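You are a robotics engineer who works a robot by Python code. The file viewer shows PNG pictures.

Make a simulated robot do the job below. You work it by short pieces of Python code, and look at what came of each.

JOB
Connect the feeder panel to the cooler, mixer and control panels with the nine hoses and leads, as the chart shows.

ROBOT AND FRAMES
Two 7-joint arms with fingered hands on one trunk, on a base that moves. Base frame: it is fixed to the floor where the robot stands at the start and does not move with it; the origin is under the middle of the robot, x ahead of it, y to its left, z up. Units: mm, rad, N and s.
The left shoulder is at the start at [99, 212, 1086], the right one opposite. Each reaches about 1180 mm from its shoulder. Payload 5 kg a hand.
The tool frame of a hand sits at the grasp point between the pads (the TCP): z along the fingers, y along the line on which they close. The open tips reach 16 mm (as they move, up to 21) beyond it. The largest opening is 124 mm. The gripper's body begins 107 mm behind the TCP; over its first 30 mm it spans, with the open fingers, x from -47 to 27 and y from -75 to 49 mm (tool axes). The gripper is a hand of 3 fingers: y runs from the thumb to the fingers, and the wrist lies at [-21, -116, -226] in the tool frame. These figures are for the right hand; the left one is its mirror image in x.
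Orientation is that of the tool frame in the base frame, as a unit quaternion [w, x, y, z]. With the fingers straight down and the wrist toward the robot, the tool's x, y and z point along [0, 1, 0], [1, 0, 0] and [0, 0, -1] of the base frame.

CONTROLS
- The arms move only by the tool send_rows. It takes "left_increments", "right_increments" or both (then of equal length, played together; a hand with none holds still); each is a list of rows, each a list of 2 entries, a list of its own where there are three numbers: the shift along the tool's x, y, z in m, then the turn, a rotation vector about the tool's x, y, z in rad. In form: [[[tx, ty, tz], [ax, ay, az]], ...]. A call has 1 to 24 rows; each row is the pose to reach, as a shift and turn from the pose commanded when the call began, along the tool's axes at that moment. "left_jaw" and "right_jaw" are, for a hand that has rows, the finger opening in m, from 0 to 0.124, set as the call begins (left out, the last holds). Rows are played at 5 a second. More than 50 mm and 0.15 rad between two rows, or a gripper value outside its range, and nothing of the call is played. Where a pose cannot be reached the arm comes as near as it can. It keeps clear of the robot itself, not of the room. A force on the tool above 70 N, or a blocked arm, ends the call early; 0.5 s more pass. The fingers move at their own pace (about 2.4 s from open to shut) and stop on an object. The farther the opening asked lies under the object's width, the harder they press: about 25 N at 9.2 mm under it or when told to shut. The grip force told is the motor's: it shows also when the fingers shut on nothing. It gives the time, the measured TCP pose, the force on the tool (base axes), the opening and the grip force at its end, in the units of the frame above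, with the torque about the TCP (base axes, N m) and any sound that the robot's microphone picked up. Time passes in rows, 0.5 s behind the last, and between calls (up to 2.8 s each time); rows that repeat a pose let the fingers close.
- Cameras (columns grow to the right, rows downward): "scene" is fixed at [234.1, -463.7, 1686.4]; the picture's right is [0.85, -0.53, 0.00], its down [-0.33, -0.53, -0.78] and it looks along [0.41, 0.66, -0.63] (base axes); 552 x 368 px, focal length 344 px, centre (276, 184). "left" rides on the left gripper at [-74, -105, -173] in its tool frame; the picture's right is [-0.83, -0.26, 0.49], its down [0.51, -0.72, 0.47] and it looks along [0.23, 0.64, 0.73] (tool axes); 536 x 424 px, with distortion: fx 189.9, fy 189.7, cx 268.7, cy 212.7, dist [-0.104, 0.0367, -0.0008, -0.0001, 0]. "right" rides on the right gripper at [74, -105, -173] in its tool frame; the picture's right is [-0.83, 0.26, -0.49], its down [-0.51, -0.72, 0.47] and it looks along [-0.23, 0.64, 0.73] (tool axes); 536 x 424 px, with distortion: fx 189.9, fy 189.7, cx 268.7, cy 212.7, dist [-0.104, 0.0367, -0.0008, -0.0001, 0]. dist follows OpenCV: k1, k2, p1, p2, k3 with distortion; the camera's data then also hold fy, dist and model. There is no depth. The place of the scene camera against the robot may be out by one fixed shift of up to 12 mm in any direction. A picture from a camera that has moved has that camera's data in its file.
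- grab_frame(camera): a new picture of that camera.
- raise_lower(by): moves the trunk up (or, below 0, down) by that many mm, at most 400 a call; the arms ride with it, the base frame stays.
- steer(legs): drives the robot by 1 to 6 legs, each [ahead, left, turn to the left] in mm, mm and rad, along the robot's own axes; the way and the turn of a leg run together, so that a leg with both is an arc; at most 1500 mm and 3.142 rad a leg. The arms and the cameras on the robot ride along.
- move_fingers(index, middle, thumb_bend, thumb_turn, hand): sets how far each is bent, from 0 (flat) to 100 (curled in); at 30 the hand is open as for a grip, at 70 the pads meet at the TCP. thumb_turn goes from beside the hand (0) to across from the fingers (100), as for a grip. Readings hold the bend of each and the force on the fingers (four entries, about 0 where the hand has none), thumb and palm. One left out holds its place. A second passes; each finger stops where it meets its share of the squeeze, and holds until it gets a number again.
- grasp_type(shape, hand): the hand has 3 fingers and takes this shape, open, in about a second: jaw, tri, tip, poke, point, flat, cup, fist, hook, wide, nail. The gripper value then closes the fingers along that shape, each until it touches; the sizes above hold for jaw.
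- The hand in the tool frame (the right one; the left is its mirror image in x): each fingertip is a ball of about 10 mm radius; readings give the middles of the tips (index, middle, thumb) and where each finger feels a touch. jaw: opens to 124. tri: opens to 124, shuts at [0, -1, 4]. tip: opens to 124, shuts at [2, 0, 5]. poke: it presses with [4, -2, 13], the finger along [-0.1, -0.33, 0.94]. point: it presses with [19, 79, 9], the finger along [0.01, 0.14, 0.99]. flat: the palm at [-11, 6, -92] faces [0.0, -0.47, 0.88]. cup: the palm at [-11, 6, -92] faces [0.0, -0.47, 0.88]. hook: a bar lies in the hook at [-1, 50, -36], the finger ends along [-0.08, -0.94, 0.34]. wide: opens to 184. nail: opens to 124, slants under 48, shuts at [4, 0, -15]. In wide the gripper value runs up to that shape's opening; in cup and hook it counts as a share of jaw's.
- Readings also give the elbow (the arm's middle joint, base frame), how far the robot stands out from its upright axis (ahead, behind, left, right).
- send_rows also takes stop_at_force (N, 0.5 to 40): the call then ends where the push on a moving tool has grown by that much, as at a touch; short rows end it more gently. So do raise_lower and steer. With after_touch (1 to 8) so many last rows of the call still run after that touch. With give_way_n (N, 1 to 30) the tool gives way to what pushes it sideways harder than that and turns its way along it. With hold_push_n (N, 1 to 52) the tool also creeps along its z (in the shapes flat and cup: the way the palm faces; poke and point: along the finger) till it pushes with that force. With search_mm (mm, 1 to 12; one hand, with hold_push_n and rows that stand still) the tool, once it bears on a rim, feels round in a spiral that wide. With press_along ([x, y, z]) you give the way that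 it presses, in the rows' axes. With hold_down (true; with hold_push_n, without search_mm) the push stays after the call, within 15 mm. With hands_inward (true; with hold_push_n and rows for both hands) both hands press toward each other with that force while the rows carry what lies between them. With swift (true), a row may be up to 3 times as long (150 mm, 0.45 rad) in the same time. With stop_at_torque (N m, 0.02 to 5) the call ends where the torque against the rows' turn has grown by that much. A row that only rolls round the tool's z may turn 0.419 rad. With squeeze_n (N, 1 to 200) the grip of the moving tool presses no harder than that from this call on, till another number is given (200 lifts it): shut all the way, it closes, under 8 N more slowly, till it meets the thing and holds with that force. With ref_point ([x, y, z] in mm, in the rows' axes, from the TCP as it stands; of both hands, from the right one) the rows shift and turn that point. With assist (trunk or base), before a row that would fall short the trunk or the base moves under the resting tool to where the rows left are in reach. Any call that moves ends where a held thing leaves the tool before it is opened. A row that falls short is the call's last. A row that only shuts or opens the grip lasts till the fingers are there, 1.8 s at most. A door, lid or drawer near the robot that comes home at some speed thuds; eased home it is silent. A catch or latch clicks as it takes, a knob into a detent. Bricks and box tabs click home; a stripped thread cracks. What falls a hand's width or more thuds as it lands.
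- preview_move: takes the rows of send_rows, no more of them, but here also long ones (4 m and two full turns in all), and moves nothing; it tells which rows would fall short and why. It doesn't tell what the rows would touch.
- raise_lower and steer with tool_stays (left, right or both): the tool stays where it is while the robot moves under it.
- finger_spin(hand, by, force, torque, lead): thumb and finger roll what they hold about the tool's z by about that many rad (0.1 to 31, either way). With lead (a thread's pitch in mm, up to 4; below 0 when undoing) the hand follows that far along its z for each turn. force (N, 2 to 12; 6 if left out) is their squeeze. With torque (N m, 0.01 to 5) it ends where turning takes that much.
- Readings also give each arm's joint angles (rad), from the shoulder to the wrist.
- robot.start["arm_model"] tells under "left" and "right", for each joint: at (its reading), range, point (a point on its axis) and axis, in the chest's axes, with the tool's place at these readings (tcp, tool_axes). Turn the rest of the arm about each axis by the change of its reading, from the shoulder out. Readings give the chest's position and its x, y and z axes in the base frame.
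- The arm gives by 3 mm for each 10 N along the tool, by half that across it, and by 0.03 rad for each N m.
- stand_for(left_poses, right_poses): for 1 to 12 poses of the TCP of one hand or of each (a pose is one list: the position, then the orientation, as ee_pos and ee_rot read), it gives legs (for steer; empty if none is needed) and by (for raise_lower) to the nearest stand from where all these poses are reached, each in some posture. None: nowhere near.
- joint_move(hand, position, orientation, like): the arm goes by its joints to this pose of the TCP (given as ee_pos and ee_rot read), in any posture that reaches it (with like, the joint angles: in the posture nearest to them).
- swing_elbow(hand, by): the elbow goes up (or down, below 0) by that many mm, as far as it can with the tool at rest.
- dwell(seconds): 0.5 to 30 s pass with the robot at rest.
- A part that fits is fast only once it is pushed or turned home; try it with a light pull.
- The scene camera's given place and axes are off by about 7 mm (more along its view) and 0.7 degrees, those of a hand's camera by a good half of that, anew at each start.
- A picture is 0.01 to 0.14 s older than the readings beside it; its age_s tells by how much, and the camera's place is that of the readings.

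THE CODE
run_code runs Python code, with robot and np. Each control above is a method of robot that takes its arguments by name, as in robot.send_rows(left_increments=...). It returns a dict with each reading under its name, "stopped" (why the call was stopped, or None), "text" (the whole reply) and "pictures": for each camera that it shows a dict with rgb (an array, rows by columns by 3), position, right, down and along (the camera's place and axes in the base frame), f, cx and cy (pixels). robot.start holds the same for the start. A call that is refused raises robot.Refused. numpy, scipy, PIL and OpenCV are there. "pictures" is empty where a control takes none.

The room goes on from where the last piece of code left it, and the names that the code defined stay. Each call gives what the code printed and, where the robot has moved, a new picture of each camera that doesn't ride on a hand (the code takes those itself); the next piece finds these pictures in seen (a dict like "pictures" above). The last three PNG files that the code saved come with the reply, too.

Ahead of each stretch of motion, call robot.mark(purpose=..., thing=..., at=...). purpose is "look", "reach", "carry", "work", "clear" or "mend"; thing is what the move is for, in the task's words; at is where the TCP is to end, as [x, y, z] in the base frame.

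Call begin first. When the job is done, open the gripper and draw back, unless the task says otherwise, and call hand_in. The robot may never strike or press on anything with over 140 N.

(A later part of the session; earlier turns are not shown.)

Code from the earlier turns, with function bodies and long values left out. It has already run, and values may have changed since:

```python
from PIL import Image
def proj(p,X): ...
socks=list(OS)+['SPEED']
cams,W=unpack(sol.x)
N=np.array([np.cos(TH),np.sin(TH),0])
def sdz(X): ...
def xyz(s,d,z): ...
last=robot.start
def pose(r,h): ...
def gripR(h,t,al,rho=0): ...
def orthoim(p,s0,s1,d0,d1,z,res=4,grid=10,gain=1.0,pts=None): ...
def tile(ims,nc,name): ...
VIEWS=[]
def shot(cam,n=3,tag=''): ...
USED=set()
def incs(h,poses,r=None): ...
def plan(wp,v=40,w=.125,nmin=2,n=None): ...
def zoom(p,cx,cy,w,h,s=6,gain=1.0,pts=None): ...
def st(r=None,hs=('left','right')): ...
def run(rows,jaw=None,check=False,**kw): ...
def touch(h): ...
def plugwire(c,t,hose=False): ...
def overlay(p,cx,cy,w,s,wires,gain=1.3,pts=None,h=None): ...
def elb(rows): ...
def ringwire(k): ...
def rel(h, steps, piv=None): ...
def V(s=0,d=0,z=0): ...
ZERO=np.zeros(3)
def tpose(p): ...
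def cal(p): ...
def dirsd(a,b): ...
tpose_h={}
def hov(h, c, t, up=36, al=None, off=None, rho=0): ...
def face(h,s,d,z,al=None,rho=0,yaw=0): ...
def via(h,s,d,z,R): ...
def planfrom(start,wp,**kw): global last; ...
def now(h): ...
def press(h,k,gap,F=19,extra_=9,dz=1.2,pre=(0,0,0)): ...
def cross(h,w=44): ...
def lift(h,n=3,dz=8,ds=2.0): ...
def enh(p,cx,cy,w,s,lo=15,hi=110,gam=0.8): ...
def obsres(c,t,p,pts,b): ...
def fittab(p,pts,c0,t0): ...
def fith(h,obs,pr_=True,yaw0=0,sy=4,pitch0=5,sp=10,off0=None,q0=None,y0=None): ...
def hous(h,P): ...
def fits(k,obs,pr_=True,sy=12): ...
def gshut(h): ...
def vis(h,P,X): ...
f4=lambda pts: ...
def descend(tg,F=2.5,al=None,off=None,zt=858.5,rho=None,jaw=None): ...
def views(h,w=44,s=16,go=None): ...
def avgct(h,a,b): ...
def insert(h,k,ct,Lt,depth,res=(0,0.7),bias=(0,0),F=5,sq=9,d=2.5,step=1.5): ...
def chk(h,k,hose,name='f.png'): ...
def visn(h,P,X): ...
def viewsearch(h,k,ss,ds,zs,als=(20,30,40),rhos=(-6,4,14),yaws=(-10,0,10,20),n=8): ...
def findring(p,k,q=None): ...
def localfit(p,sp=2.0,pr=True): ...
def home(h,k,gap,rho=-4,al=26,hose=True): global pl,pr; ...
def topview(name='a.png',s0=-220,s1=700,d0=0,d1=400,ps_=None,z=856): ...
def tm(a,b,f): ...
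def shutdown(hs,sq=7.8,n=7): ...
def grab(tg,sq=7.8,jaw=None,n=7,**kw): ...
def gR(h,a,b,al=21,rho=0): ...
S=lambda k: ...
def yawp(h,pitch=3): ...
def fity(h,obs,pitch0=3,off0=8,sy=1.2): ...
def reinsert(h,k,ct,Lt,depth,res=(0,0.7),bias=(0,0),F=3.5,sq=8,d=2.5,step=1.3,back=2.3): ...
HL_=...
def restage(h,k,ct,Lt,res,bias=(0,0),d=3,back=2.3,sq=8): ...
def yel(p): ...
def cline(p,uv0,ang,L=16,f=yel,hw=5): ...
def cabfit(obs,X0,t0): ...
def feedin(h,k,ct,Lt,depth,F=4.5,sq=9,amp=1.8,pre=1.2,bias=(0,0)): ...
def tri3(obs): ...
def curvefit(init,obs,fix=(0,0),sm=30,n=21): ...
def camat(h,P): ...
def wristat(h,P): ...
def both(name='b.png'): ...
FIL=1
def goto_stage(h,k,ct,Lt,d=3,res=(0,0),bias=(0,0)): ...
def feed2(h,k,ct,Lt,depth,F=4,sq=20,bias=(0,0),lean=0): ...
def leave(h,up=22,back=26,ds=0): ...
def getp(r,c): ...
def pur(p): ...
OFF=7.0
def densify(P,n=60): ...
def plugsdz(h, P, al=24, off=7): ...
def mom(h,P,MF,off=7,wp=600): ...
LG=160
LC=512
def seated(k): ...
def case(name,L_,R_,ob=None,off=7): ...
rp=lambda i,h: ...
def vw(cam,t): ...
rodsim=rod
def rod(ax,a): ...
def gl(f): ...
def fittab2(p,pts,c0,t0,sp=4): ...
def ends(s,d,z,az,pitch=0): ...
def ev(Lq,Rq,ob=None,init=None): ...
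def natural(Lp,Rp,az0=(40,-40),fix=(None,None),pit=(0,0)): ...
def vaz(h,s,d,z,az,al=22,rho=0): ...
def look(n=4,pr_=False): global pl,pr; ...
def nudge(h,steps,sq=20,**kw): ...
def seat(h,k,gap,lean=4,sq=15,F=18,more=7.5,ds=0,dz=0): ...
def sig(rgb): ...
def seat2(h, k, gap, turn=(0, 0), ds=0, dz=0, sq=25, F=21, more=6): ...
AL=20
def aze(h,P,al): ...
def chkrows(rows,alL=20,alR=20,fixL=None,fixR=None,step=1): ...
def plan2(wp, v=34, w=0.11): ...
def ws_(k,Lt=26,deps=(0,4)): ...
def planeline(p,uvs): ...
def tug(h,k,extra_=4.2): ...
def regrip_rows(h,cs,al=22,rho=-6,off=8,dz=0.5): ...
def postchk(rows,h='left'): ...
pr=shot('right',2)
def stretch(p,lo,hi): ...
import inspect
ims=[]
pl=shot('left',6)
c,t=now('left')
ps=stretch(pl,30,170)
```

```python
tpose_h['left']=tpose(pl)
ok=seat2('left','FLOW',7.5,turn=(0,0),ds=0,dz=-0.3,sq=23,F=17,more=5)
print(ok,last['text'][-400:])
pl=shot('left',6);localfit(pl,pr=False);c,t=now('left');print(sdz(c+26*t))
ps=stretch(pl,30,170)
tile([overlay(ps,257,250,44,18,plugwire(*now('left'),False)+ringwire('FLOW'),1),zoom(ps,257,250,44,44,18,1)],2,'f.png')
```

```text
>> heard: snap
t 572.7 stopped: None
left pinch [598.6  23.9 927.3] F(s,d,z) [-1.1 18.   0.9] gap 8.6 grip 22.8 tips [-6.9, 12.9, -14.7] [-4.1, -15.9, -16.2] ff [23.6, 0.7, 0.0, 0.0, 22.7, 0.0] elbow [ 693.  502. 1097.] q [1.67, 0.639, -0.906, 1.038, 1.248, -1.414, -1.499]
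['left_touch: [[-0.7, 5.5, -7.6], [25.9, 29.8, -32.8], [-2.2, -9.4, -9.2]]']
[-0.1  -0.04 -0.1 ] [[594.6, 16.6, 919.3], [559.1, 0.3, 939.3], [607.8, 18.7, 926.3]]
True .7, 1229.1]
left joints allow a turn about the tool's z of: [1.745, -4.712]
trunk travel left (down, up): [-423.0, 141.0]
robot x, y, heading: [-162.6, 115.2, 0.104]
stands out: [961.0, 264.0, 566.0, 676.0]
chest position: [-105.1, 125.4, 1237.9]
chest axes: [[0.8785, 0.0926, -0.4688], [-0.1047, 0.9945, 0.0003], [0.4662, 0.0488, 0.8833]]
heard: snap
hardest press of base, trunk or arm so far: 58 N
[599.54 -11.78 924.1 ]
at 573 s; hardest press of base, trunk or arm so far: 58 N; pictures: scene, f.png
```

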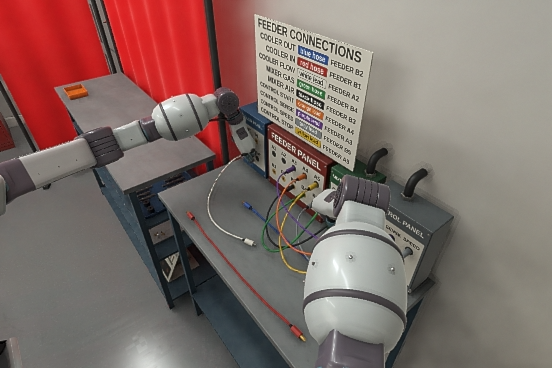

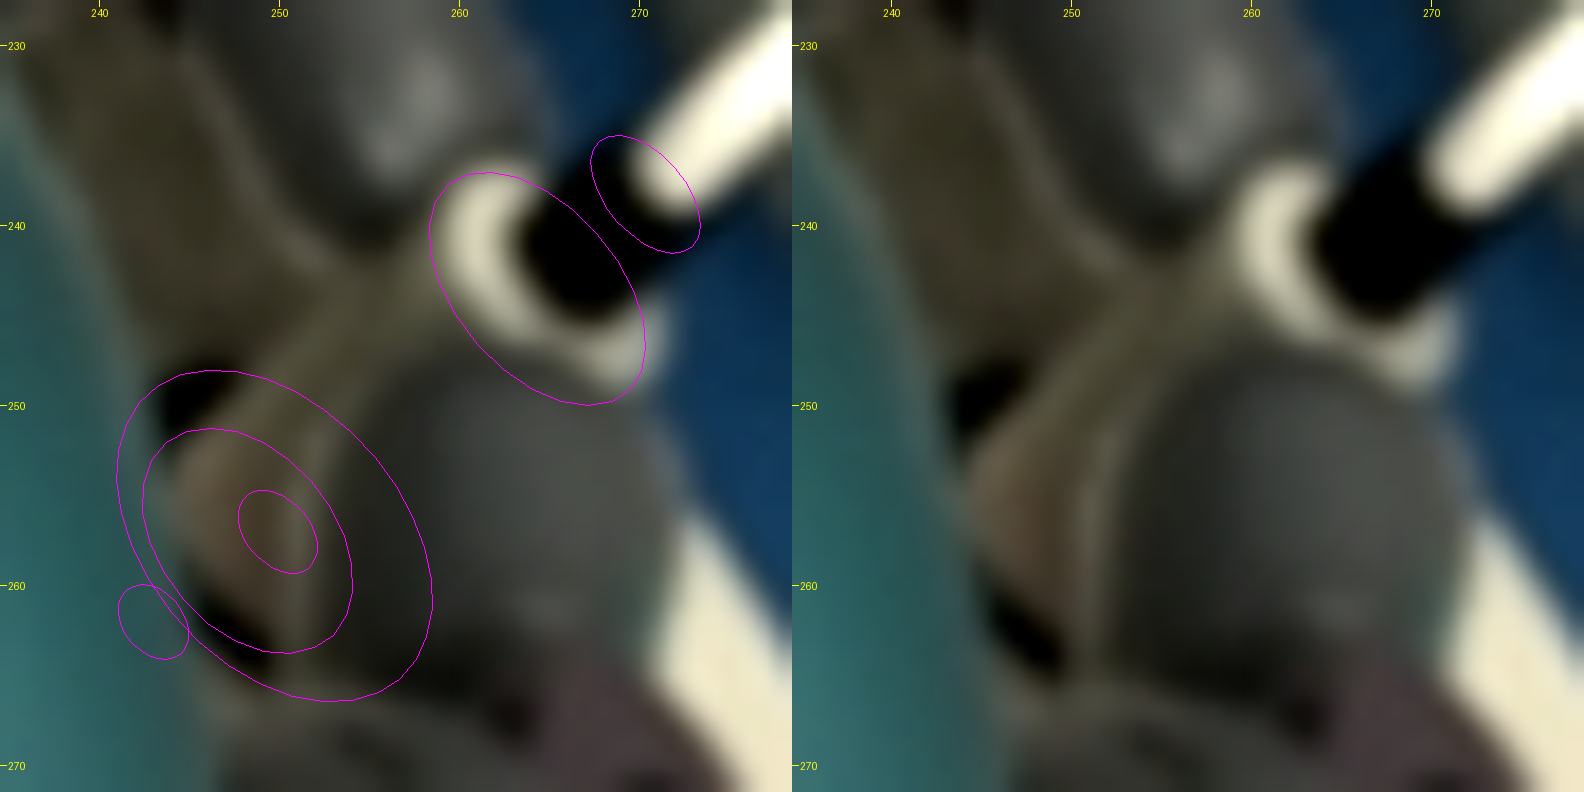

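```python
r=tug('left','FLOW');touch('left')
USED.add('FLOW') if isinstance(USED,set) else USED.append('FLOW')
print(USED)
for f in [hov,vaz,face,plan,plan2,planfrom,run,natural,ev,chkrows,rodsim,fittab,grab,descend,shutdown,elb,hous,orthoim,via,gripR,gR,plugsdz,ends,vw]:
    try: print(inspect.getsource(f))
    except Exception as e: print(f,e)
```

```text
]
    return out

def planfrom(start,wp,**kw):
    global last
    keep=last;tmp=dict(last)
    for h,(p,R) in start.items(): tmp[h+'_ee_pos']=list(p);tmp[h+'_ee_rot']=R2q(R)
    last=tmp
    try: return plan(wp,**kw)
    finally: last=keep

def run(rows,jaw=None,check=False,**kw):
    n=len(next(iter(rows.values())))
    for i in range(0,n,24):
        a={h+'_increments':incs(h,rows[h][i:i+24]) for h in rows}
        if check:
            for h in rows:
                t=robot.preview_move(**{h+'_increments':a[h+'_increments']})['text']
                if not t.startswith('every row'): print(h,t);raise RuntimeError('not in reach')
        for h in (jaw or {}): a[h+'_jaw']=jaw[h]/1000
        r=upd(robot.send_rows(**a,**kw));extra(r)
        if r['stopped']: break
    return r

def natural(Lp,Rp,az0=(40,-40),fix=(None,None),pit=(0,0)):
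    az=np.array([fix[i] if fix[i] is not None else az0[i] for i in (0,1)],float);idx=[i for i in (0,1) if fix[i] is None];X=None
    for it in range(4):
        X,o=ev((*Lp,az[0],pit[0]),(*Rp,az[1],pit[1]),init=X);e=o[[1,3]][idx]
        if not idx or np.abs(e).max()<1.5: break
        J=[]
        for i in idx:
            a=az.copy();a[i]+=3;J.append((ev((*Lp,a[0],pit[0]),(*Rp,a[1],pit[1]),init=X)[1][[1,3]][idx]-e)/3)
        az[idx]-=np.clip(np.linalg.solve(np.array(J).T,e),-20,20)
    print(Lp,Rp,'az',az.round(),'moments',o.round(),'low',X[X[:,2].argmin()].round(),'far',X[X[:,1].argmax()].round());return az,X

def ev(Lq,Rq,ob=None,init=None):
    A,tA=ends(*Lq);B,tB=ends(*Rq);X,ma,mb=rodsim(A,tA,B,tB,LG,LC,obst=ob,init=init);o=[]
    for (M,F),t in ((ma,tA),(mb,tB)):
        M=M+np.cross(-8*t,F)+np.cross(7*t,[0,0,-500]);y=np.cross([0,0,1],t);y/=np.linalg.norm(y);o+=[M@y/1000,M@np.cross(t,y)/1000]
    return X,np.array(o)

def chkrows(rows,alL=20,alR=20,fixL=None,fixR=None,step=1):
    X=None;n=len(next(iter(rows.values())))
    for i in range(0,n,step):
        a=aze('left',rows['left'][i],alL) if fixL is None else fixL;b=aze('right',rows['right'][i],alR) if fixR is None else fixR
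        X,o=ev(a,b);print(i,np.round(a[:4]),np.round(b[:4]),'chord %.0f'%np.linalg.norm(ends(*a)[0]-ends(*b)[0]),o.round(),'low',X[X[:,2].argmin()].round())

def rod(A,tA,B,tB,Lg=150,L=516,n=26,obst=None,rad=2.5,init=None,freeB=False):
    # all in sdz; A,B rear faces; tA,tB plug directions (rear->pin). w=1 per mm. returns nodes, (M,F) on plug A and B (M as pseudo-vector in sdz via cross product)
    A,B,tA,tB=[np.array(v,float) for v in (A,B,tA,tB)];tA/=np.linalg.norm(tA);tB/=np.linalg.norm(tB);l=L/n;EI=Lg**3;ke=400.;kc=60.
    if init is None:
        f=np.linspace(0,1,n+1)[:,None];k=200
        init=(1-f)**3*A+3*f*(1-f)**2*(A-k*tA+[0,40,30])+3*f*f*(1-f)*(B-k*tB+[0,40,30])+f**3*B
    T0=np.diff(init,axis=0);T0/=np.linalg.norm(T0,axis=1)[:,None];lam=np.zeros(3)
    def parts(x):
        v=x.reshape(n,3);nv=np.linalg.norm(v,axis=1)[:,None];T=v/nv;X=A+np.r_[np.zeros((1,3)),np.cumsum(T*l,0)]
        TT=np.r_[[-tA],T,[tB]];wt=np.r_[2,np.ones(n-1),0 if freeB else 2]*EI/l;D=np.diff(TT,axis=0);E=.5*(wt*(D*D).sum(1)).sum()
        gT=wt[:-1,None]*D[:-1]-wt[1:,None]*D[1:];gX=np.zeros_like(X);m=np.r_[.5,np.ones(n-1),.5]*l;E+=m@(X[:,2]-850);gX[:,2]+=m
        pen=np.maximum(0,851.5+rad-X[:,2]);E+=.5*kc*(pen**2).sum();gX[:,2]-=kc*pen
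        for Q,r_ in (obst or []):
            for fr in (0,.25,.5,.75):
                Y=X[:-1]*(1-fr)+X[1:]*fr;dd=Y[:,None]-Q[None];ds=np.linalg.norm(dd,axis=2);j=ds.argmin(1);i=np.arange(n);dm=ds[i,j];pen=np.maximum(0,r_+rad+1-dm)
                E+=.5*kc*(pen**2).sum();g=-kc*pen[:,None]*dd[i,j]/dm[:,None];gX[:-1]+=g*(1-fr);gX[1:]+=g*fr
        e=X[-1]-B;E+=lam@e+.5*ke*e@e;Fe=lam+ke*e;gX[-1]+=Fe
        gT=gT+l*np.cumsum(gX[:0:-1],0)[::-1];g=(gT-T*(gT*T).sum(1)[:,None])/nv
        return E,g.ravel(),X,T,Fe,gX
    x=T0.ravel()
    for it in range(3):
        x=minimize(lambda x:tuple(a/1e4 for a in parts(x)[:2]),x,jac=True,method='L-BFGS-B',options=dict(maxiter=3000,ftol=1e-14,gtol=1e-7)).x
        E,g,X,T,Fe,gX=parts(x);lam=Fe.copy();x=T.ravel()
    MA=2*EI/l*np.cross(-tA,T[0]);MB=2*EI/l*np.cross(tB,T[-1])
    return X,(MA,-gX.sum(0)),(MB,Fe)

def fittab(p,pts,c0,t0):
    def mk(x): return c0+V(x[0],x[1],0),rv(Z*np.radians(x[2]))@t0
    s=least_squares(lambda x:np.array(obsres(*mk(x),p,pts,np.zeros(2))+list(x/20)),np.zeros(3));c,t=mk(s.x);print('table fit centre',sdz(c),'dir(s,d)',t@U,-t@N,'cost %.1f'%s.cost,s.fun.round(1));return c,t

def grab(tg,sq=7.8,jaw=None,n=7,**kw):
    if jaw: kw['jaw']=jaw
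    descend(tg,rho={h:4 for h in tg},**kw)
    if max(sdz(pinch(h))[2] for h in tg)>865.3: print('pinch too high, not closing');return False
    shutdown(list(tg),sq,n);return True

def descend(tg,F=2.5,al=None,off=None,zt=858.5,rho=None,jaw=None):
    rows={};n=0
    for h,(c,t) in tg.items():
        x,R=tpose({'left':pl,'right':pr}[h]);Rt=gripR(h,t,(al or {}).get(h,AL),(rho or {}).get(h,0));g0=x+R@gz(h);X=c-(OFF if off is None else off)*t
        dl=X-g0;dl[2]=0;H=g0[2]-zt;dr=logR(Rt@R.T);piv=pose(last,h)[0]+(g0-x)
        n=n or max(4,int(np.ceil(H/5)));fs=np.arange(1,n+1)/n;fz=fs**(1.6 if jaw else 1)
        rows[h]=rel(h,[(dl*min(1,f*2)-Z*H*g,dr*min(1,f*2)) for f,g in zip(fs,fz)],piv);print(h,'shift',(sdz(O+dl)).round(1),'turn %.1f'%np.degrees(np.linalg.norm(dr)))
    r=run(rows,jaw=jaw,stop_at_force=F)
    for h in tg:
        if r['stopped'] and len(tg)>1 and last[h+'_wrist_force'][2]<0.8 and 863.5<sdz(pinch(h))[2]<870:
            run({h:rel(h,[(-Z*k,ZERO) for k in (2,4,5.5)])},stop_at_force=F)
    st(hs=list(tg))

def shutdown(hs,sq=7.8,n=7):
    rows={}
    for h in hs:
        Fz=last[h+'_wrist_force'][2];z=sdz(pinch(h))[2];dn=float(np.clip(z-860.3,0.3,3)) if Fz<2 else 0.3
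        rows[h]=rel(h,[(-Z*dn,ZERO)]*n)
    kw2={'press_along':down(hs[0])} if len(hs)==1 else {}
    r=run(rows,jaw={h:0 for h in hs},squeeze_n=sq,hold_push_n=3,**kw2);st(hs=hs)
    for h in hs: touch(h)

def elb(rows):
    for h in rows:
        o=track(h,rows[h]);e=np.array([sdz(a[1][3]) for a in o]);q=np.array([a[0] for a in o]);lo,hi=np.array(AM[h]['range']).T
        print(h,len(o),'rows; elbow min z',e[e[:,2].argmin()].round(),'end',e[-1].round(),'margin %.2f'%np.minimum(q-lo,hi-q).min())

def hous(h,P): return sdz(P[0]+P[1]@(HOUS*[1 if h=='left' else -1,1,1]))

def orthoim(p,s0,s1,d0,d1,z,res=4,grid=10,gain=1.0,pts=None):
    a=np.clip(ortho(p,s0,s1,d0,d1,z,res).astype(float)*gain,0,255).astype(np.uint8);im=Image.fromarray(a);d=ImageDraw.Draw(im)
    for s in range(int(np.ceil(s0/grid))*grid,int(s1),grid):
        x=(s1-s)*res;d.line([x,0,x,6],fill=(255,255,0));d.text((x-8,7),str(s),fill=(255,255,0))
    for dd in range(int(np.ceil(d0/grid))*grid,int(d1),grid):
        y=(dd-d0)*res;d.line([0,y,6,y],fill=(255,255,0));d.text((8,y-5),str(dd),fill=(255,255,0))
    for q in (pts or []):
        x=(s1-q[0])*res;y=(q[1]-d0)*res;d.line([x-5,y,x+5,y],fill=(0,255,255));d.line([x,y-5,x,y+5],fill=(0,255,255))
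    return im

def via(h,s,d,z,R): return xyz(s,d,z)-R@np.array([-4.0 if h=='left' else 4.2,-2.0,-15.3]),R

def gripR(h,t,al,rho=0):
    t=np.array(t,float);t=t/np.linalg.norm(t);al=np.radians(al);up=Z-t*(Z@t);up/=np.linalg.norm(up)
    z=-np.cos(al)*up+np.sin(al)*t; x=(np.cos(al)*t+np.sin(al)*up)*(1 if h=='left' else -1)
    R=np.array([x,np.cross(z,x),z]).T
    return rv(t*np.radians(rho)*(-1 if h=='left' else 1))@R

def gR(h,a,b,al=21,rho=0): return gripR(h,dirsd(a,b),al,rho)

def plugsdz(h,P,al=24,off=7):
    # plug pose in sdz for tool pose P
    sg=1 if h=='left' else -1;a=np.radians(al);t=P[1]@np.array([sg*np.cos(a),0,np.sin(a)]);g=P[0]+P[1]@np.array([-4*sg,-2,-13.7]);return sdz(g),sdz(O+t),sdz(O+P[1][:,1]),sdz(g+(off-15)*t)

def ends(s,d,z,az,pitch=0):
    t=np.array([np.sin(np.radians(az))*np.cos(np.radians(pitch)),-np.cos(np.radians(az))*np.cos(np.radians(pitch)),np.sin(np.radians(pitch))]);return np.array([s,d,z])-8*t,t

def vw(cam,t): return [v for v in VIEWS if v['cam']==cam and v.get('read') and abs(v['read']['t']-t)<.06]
at 574 s; hardest press of base, trunk or arm so far: 58 N; pictures: scene
```

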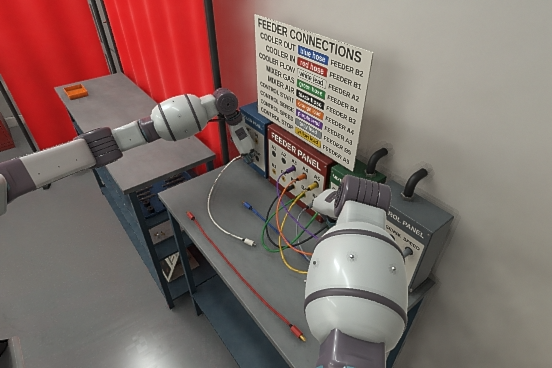

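```python
st();touch('left');print(USED)
print(LG,LC,FIL,HL_,AL,OFF)
```

```text
t 573.7 stopped: None
left pinch [599.6  26.2 924.7] F(s,d,z) [ 1.  -7.5  1.5] gap 6.4 grip 23.0 tips [-6.9, 12.9, -14.7] [-3.2, -16.5, -16.1] ff [17.6, 0.0, 0.0, 0.1, 19.0, 0.1] elbow [ 700.  506. 1096.] q [1.66, 0.654, -0.901, 1.068, 1.248, -1.414, -1.482]
right pinch [ -17.1  151.3 1080.1] F(s,d,z) [-0.2 -0.4  0.3] gap 24.6 grip 0.1 tips [5.4, 21.9, -14.7] [3.0, -21.6, -15.9] ff [0.0, 0.1, 0.1, 0.1, 0.0, 0.0] elbow [-373.  586. 1229.] q [2.042, 0.986, -1.429, 1.674, 1.772, -0.986, -0.881]
['left_touch: [[-3.1, 6.4, -9.0], -, [-0.6, -9.3, -9.3]]']
{'GAS', 'B5', 'STOP', 'START', 'AIR', 'A5', 'SENSE', 'B4', 'A4', 'SPEED', 'A3', 'B3', 'FLOW'}
160 512 1 15 20 7.0
at 574 s; hardest press of base, trunk or arm so far: 58 N; pictures: none, as the robot has not moved
```

```python
ps_=shot('scene',6);pr=shot('right',4);localfit(pr,pr=False);pl=shot('left',4);localfit(pl,pr=False)
a=orthoim(cal(ps_) if False else ps_,-200,700,-10,400,859,res=2,grid=50,gain=1.3)
a.save('o.png')
Image.fromarray(np.hstack([pl['rgb'],pr['rgb']]).astype(np.uint8)).resize((1930,763),Image.LANCZOS).save('b.png')
```

```text
at 574 s; hardest press of base, trunk or arm so far: 58 N; pictures: o.png, b.png
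```

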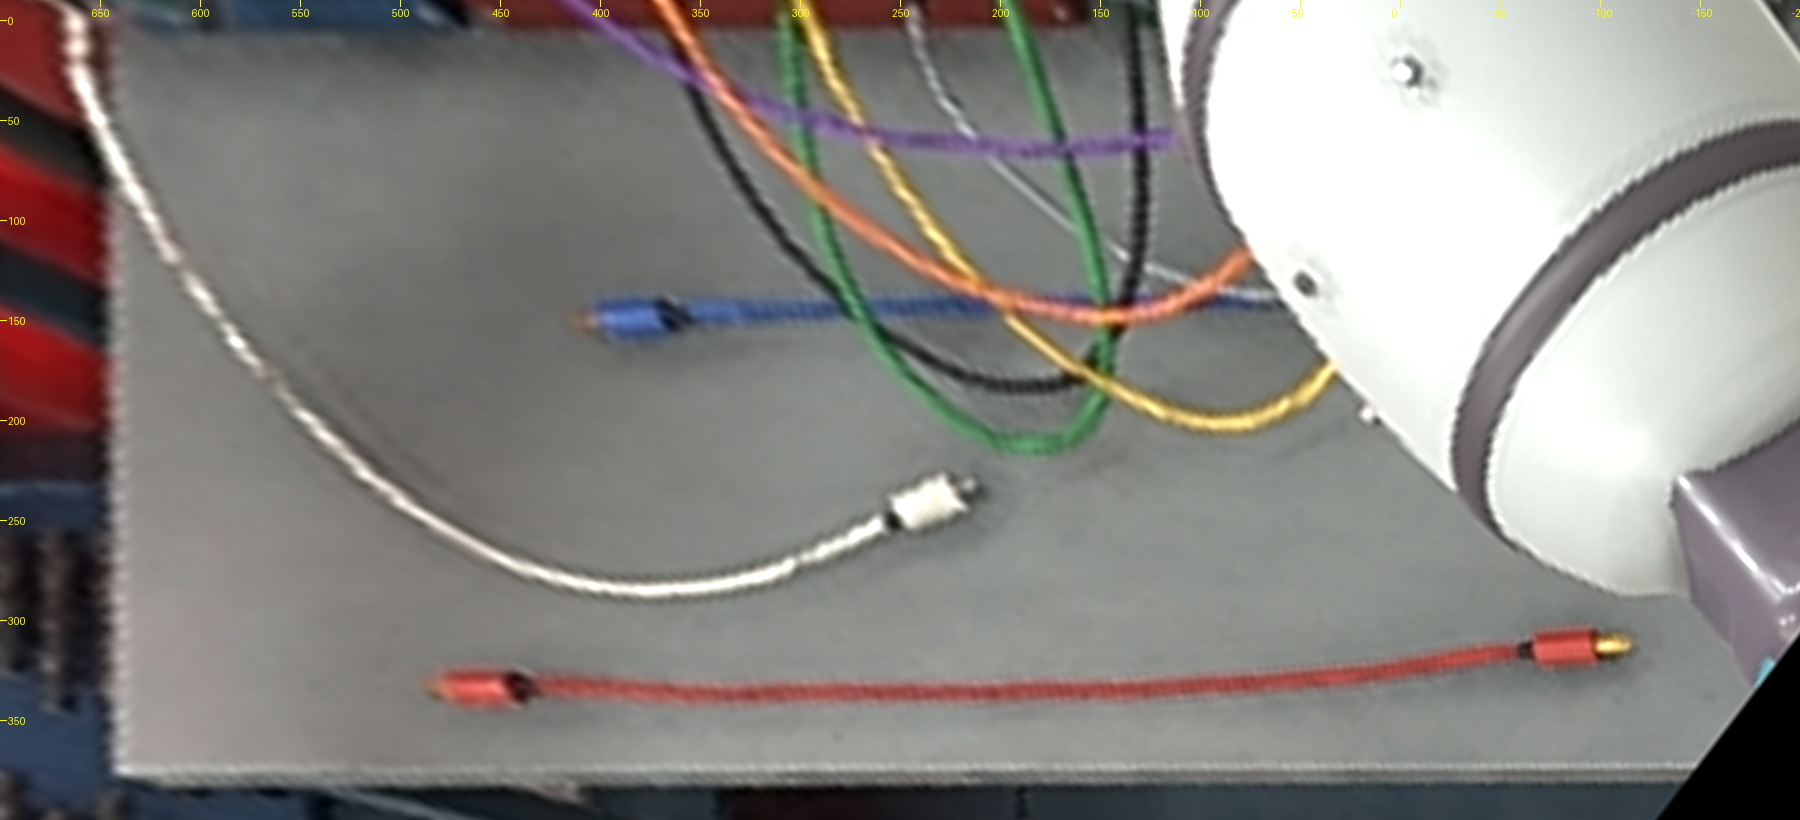

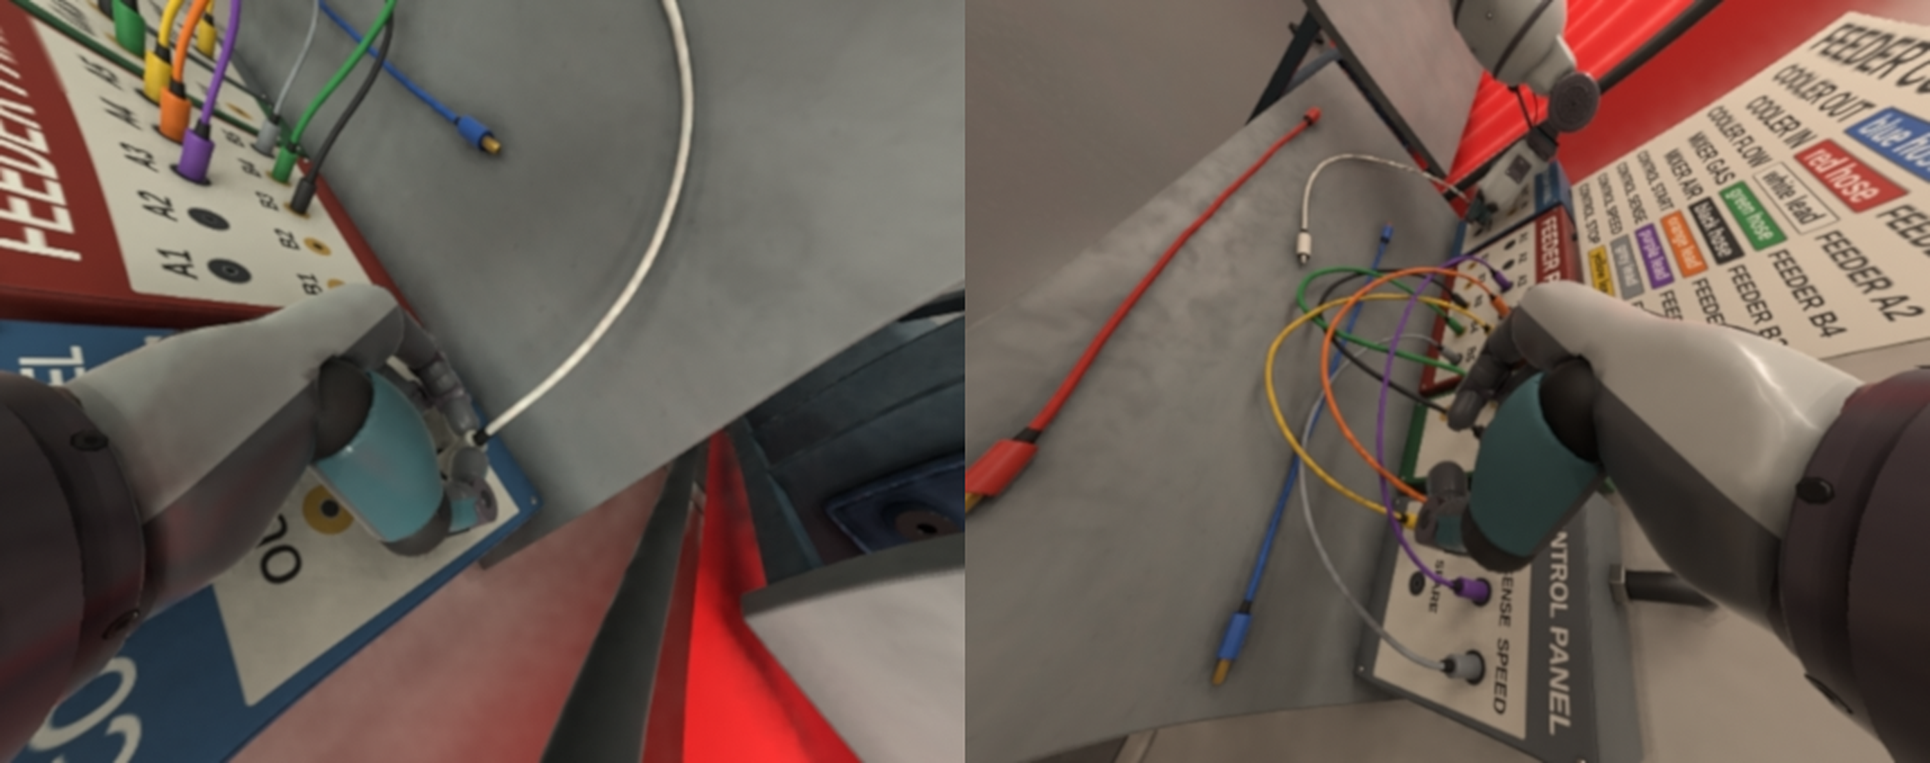

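```python
a=orthoim(cal(pl),340,460,100,190,859.5,res=7,grid=10,gain=1.4)
b=orthoim(cal(pr),340,460,100,190,859.5,res=7,grid=10,gain=1.6)
c=orthoim(cal(pr),200,320,190,280,859.5,res=7,grid=10,gain=1.4)
d=orthoim(cal(pr),-200,-80,90,180,859.5,res=7,grid=10,gain=1.6)
tile([a,b,c,d],2,'o.png')
```

```text
at 574 s; hardest press of base, trunk or arm so far: 58 N; pictures: o.png
```

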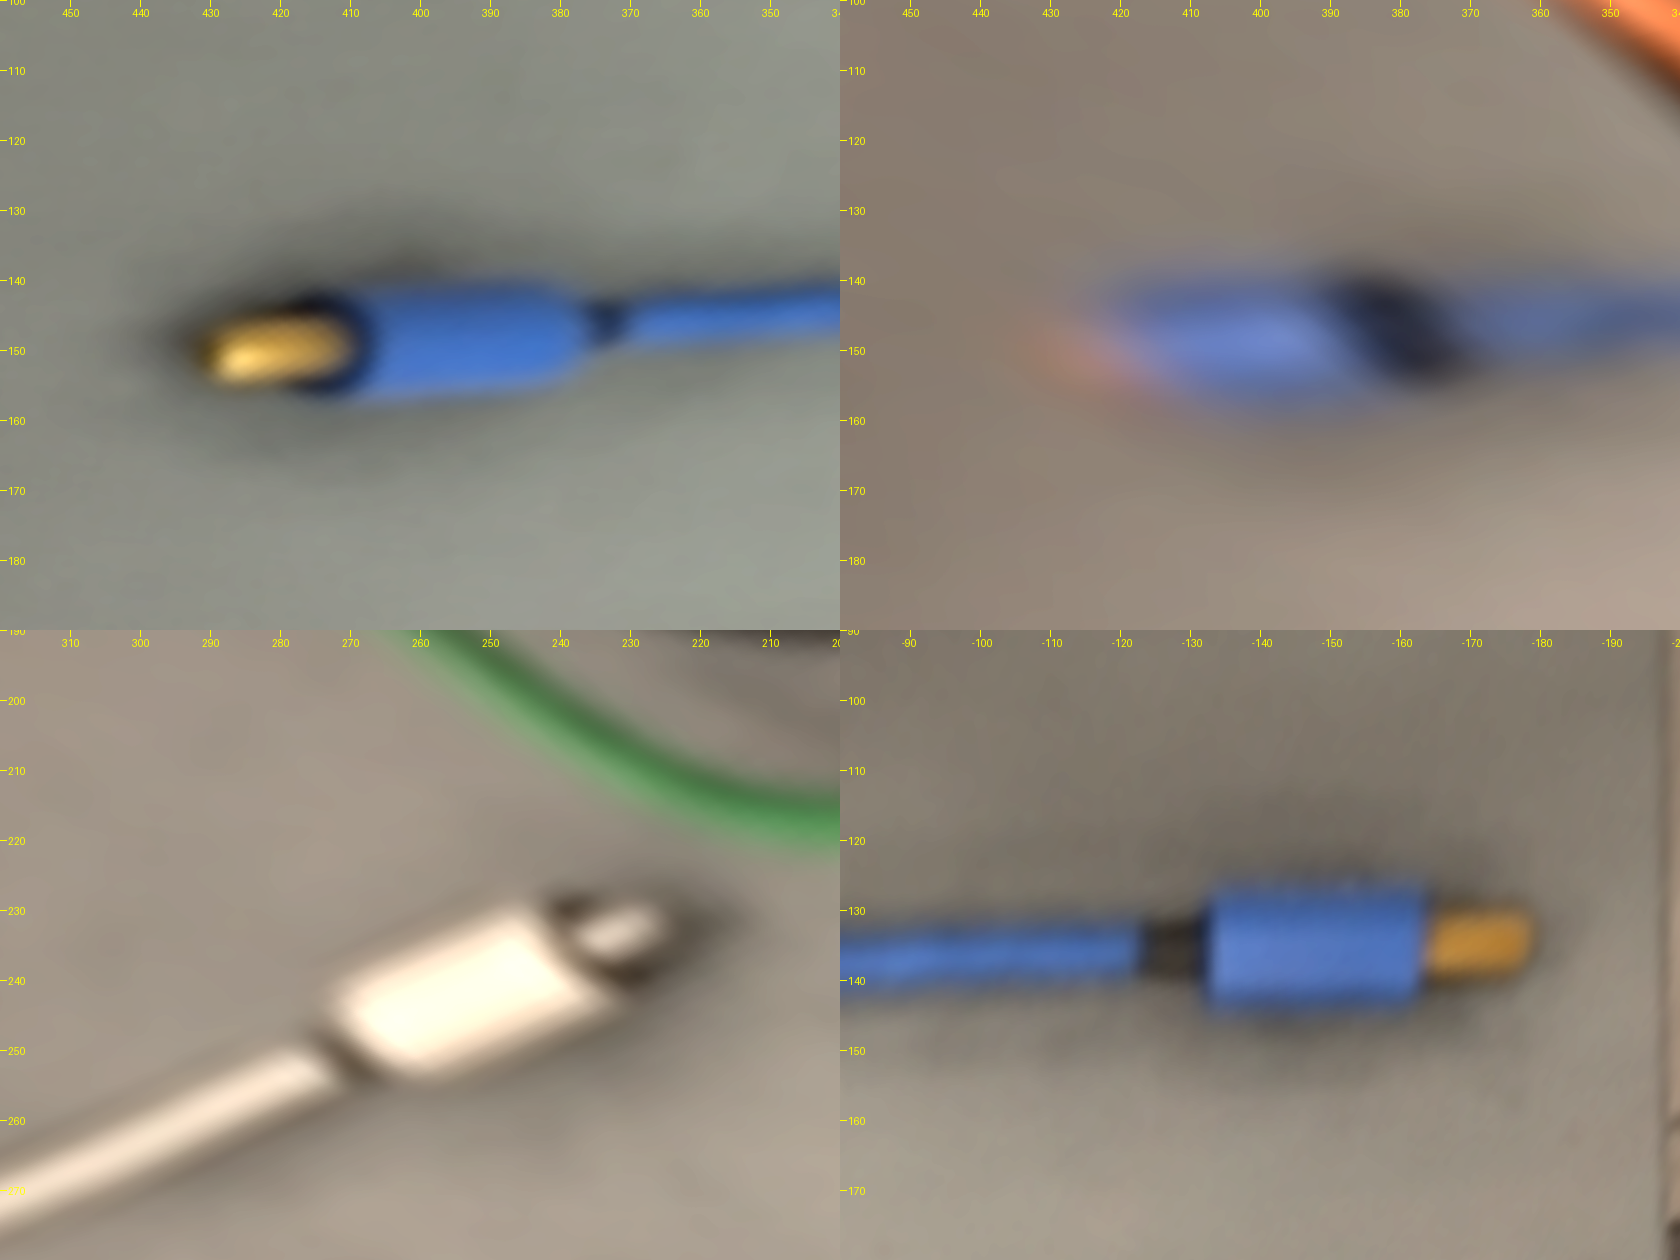

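```python
FIL=3;HL_=14.65
cB=xyz(398,148.5,859.5);tB=dirsd(.997,.07)
lv=rel('left',[(V(0,-.6,0),ZERO),(V(0,0.5,1.5),ZERO),(V(-1,7,11),ZERO),(V(-4,22,28),ZERO)])
wp=[vaz('left',570,95,985,28,20,-14),vaz('left',480,140,975,68,20,-2),vaz('left',405,148,925,90,20,4),hov('left',cB,tB,24,20,7.8,4)]
rows={'left':lv+planfrom({'left':lv[-1]},{'left':wp})['left']}
elb(rows);postchk(rows)
for P in rows['left']: print(sdz(P[0]+P[1]@np.array([-4,-2,-15.3])).round(),hous('left',P).round())
print(robot.preview_move(left_increments=incs('left',rows['left'][:24]))['text'][:300])
```

```text
left 20 rows; elbow min z [662. 548. 971.] end [662. 548. 971.] margin 0.33
min distance to post axis (joints 5-7, camera, housing) [321. 113. 122. 135. 137.]
[600.  25. 925.] [ 591.   20. 1107.]
[600.  26. 926.] [ 591.   21. 1109.]
[599.  32. 936.] [ 590.   28. 1118.]
[596.  47. 953.] [ 587.   43. 1135.]
[594.  51. 956.] [ 587.   47. 1138.]
[589.  59. 960.] [ 588.   55. 1143.]
[581.  70. 967.] [ 588.   69. 1149.]
[573.  81. 972.] [ 587.   83. 1154.]
[563.  91. 976.] [ 583.   98. 1158.]
[552. 100. 979.] [ 577.  114. 1160.]
[540. 109. 981.] [ 568.  130. 1160.]
[525. 117. 980.] [ 556.  146. 1158.]
[510. 125. 978.] [ 540.  162. 1154.]
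[493. 132. 974.] [ 523.  177. 1148.]
[475. 137. 967.] [ 502.  192. 1140.]
[456. 142. 958.] [ 478.  205. 1128.]
[433. 145. 943.] [ 449.  215. 1111.]
[409. 147. 920.] [ 417.  223. 1086.]
[395. 149. 898.] [ 398.  227. 1062.]
[390. 149. 885.] [ 391.  227. 1050.]
every row is in reach
left fingertips at the last pose, as now bent (base frame): [[636.0, 374.0, 885.0], [617.0, 369.0, 944.0], [607.0, 371.0, 886.0]]
at 574 s; hardest press of base, trunk or arm so far: 58 N; pictures: scene
```

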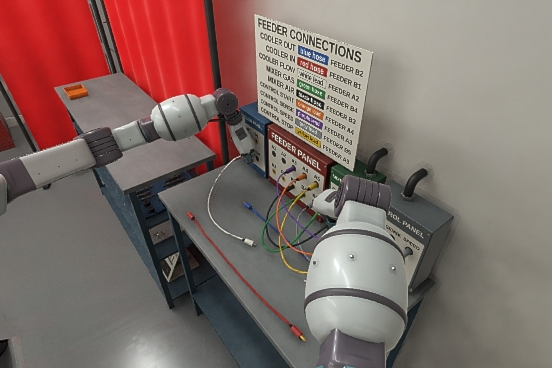

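```python
robot.mark(purpose='clear',thing='white lead plug in FLOW',at=list(rows['left'][3][0].round(1)))
robot.mark(purpose='reach',thing='blue hose, left plug',at=list(rows['left'][-1][0].round(1)))
r=run(rows,jaw={'left':22});st(hs=['left']);look(3)
pl=shot('left',6);localfit(pl,pr=False)
uv=proj(cal(pl),cB)[0];print(uv)
tile([overlay(pl,*uv,56,16,plugwire(cB,tB,True),1.5),zoom(pl,*uv,56,56,16,1.5)],2,'f.png')
```

```text
t 579.9 stopped: None
left pinch [390.4 150.1 886. ] F(s,d,z) [0.  0.1 0.2] gap 22.8 grip 0.1 tips [-5.3, 21.1, -13.6] [-3.1, -21.9, -16.4] ff [0.0, 0.0, 0.0, 0.1, 0.0, 0.1] elbow [657. 550. 966.] q [1.337, 0.557, -0.908, 1.798, 0.227, -1.681, 0.731]
left 7 sockets; pinch pic [391.  150.3 886.9] read [390.4 150.1 886. ]
right 6 sockets; pinch pic [ -16.   149.3 1078.8] read [ -16.3  150.6 1079.5]
[272.44 251.66]
at 580 s; hardest press of base, trunk or arm so far: 58 N; pictures: scene, f.png
```

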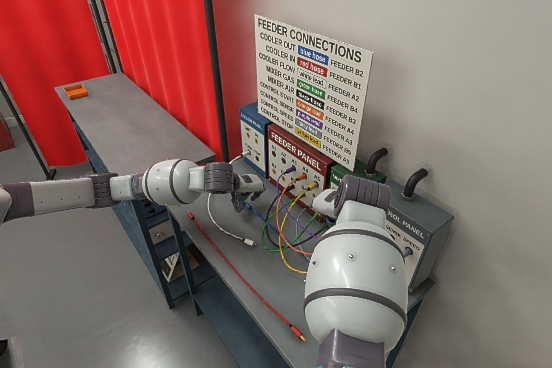

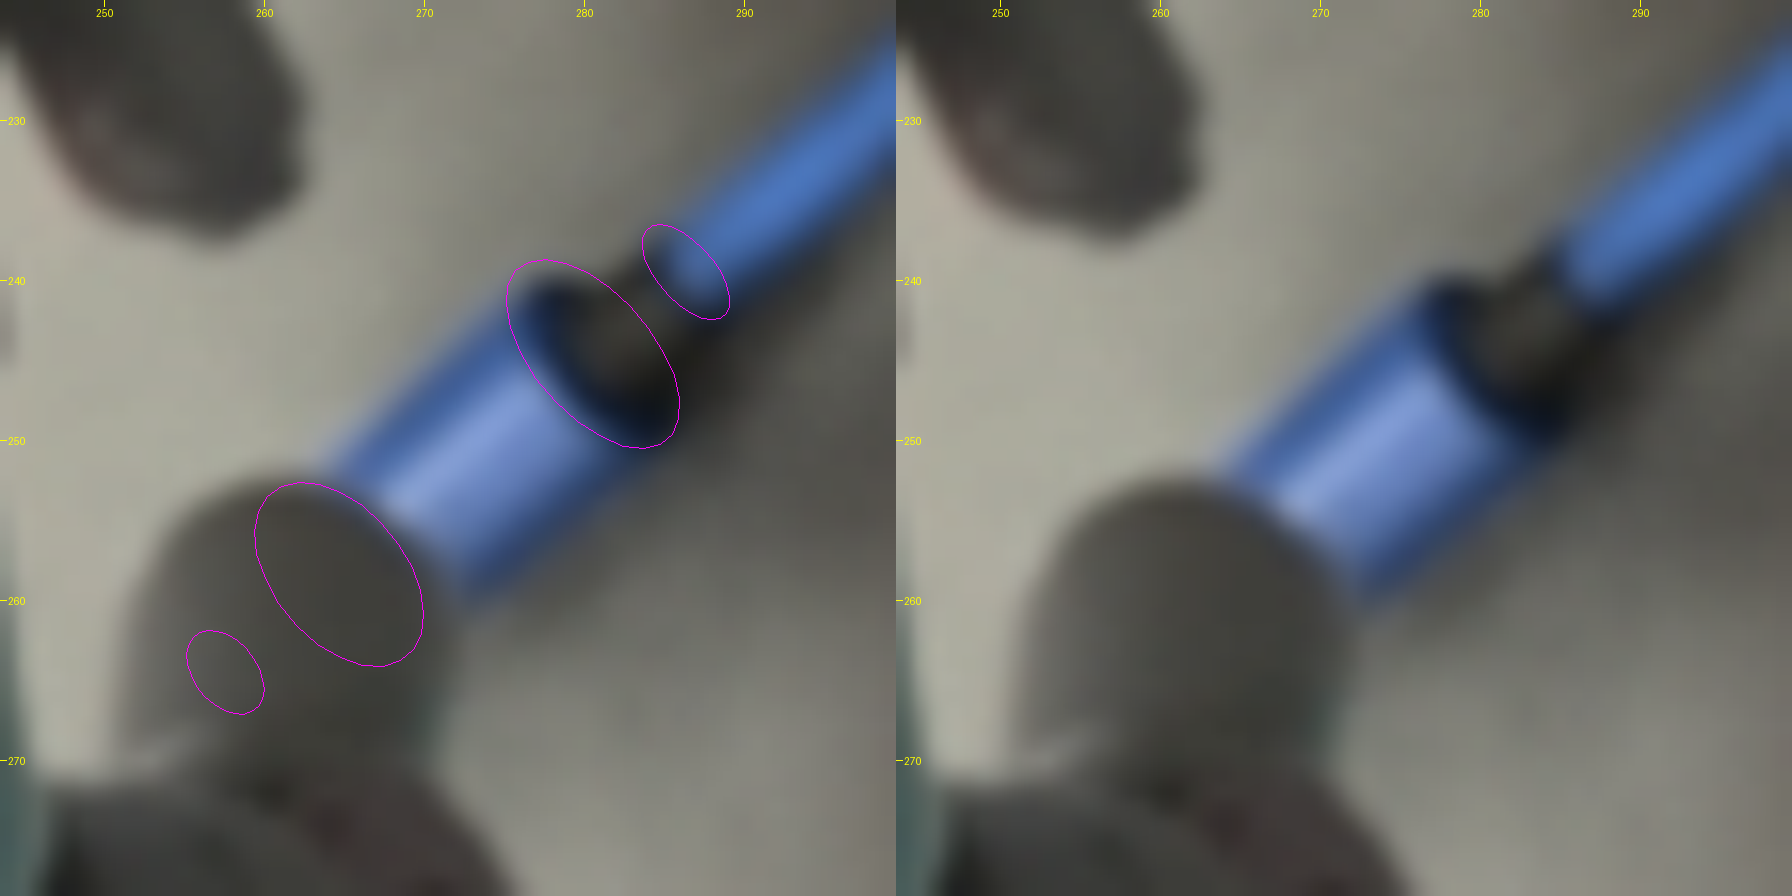

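```python
pts=[('edge',(265,250.9)),('edge',(275.3,241.25)),('edge',(273.75,260)),('edge',(284.4,251.25)),('R',(278.75,239.5)),(-25,(286.9,239.3)),('axis',(295,232.7))]
cB2,tB2=fittab(pl,pts,cB,tB)
tile([overlay(pl,*uv,56,16,plugwire(cB2,tB2,True),1.5),zoom(pl,268,212,530,420,2,1.3)],2,'f.png')
```

```text
table fit centre [396.39 149.43 859.5 ] dir(s,d) 0.9965762024574425 0.08267933656907561 cost 4.1 [-1.4 -1.1 -1.  -0.3  1.3  1.3 -0.2  0.3 -0.1  0.   0. ]
at 580 s; hardest press of base, trunk or arm so far: 58 N; pictures: none, as the robot has not moved
```

```python
cB3=cB2+0.4*tB2
robot.mark(purpose='reach',thing='blue hose, left plug',at=list(hov('left',cB3,tB2,0,20,7.8,4)[0].round(1)))
ok=grab({'left':(cB3,tB2)},off=7.8)
pl=shot('left',6);localfit(pl,pr=False)
tile([overlay(pl,257,248,44,18,plugwire(cB2,tB2,True),1.5),zoom(pl,257,248,44,44,18,1.5)],2,'f.png')
```

```text
left shift [-1.6 -3.1  0. ] turn 0.7
>> stopped in row 6 (left hand): the force on the tool changed by as much as was asked; the commanded pose now lies on the row's line, as far along as the tool got
t 581.8 stopped: stopped in row 6 (left hand): the force on the tool changed by as much as was asked; the commanded pose now lies on the row's line, as far along as the tool got
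left pinch [387.6 145.5 860.8] F(s,d,z) [ 0.2  0.2 -0.8] gap 22.9 grip 0.1 tips [-5.3, 21.1, -13.6] [-3.1, -21.9, -16.4] ff [0.1, 0.0, 0.1, 0.1, 0.4, 0.0] elbow [656. 557. 960.] q [1.321, 0.55, -0.923, 1.766, 0.215, -1.648, 0.752]
t 584.5 stopped: None
left pinch [388.  147.7 860.4] F(s,d,z) [ 0.  -0.7  2.9] gap 10.9 grip 8.1 tips [-6.4, 13.6, -14.9] [-3.4, -16.5, -17.4] ff [8.4, 0.0, 0.0, 0.0, 6.1, 0.0] elbow [656. 555. 958.] q [1.318, 0.552, -0.923, 1.768, 0.213, -1.646, 0.754]
['left_touch: [[-6.2, 6.5, -11.4], -, [-3.7, -8.4, -14.9]]']
at 585 s; hardest press of base, trunk or arm so far: 58 N; pictures: scene, f.png
```

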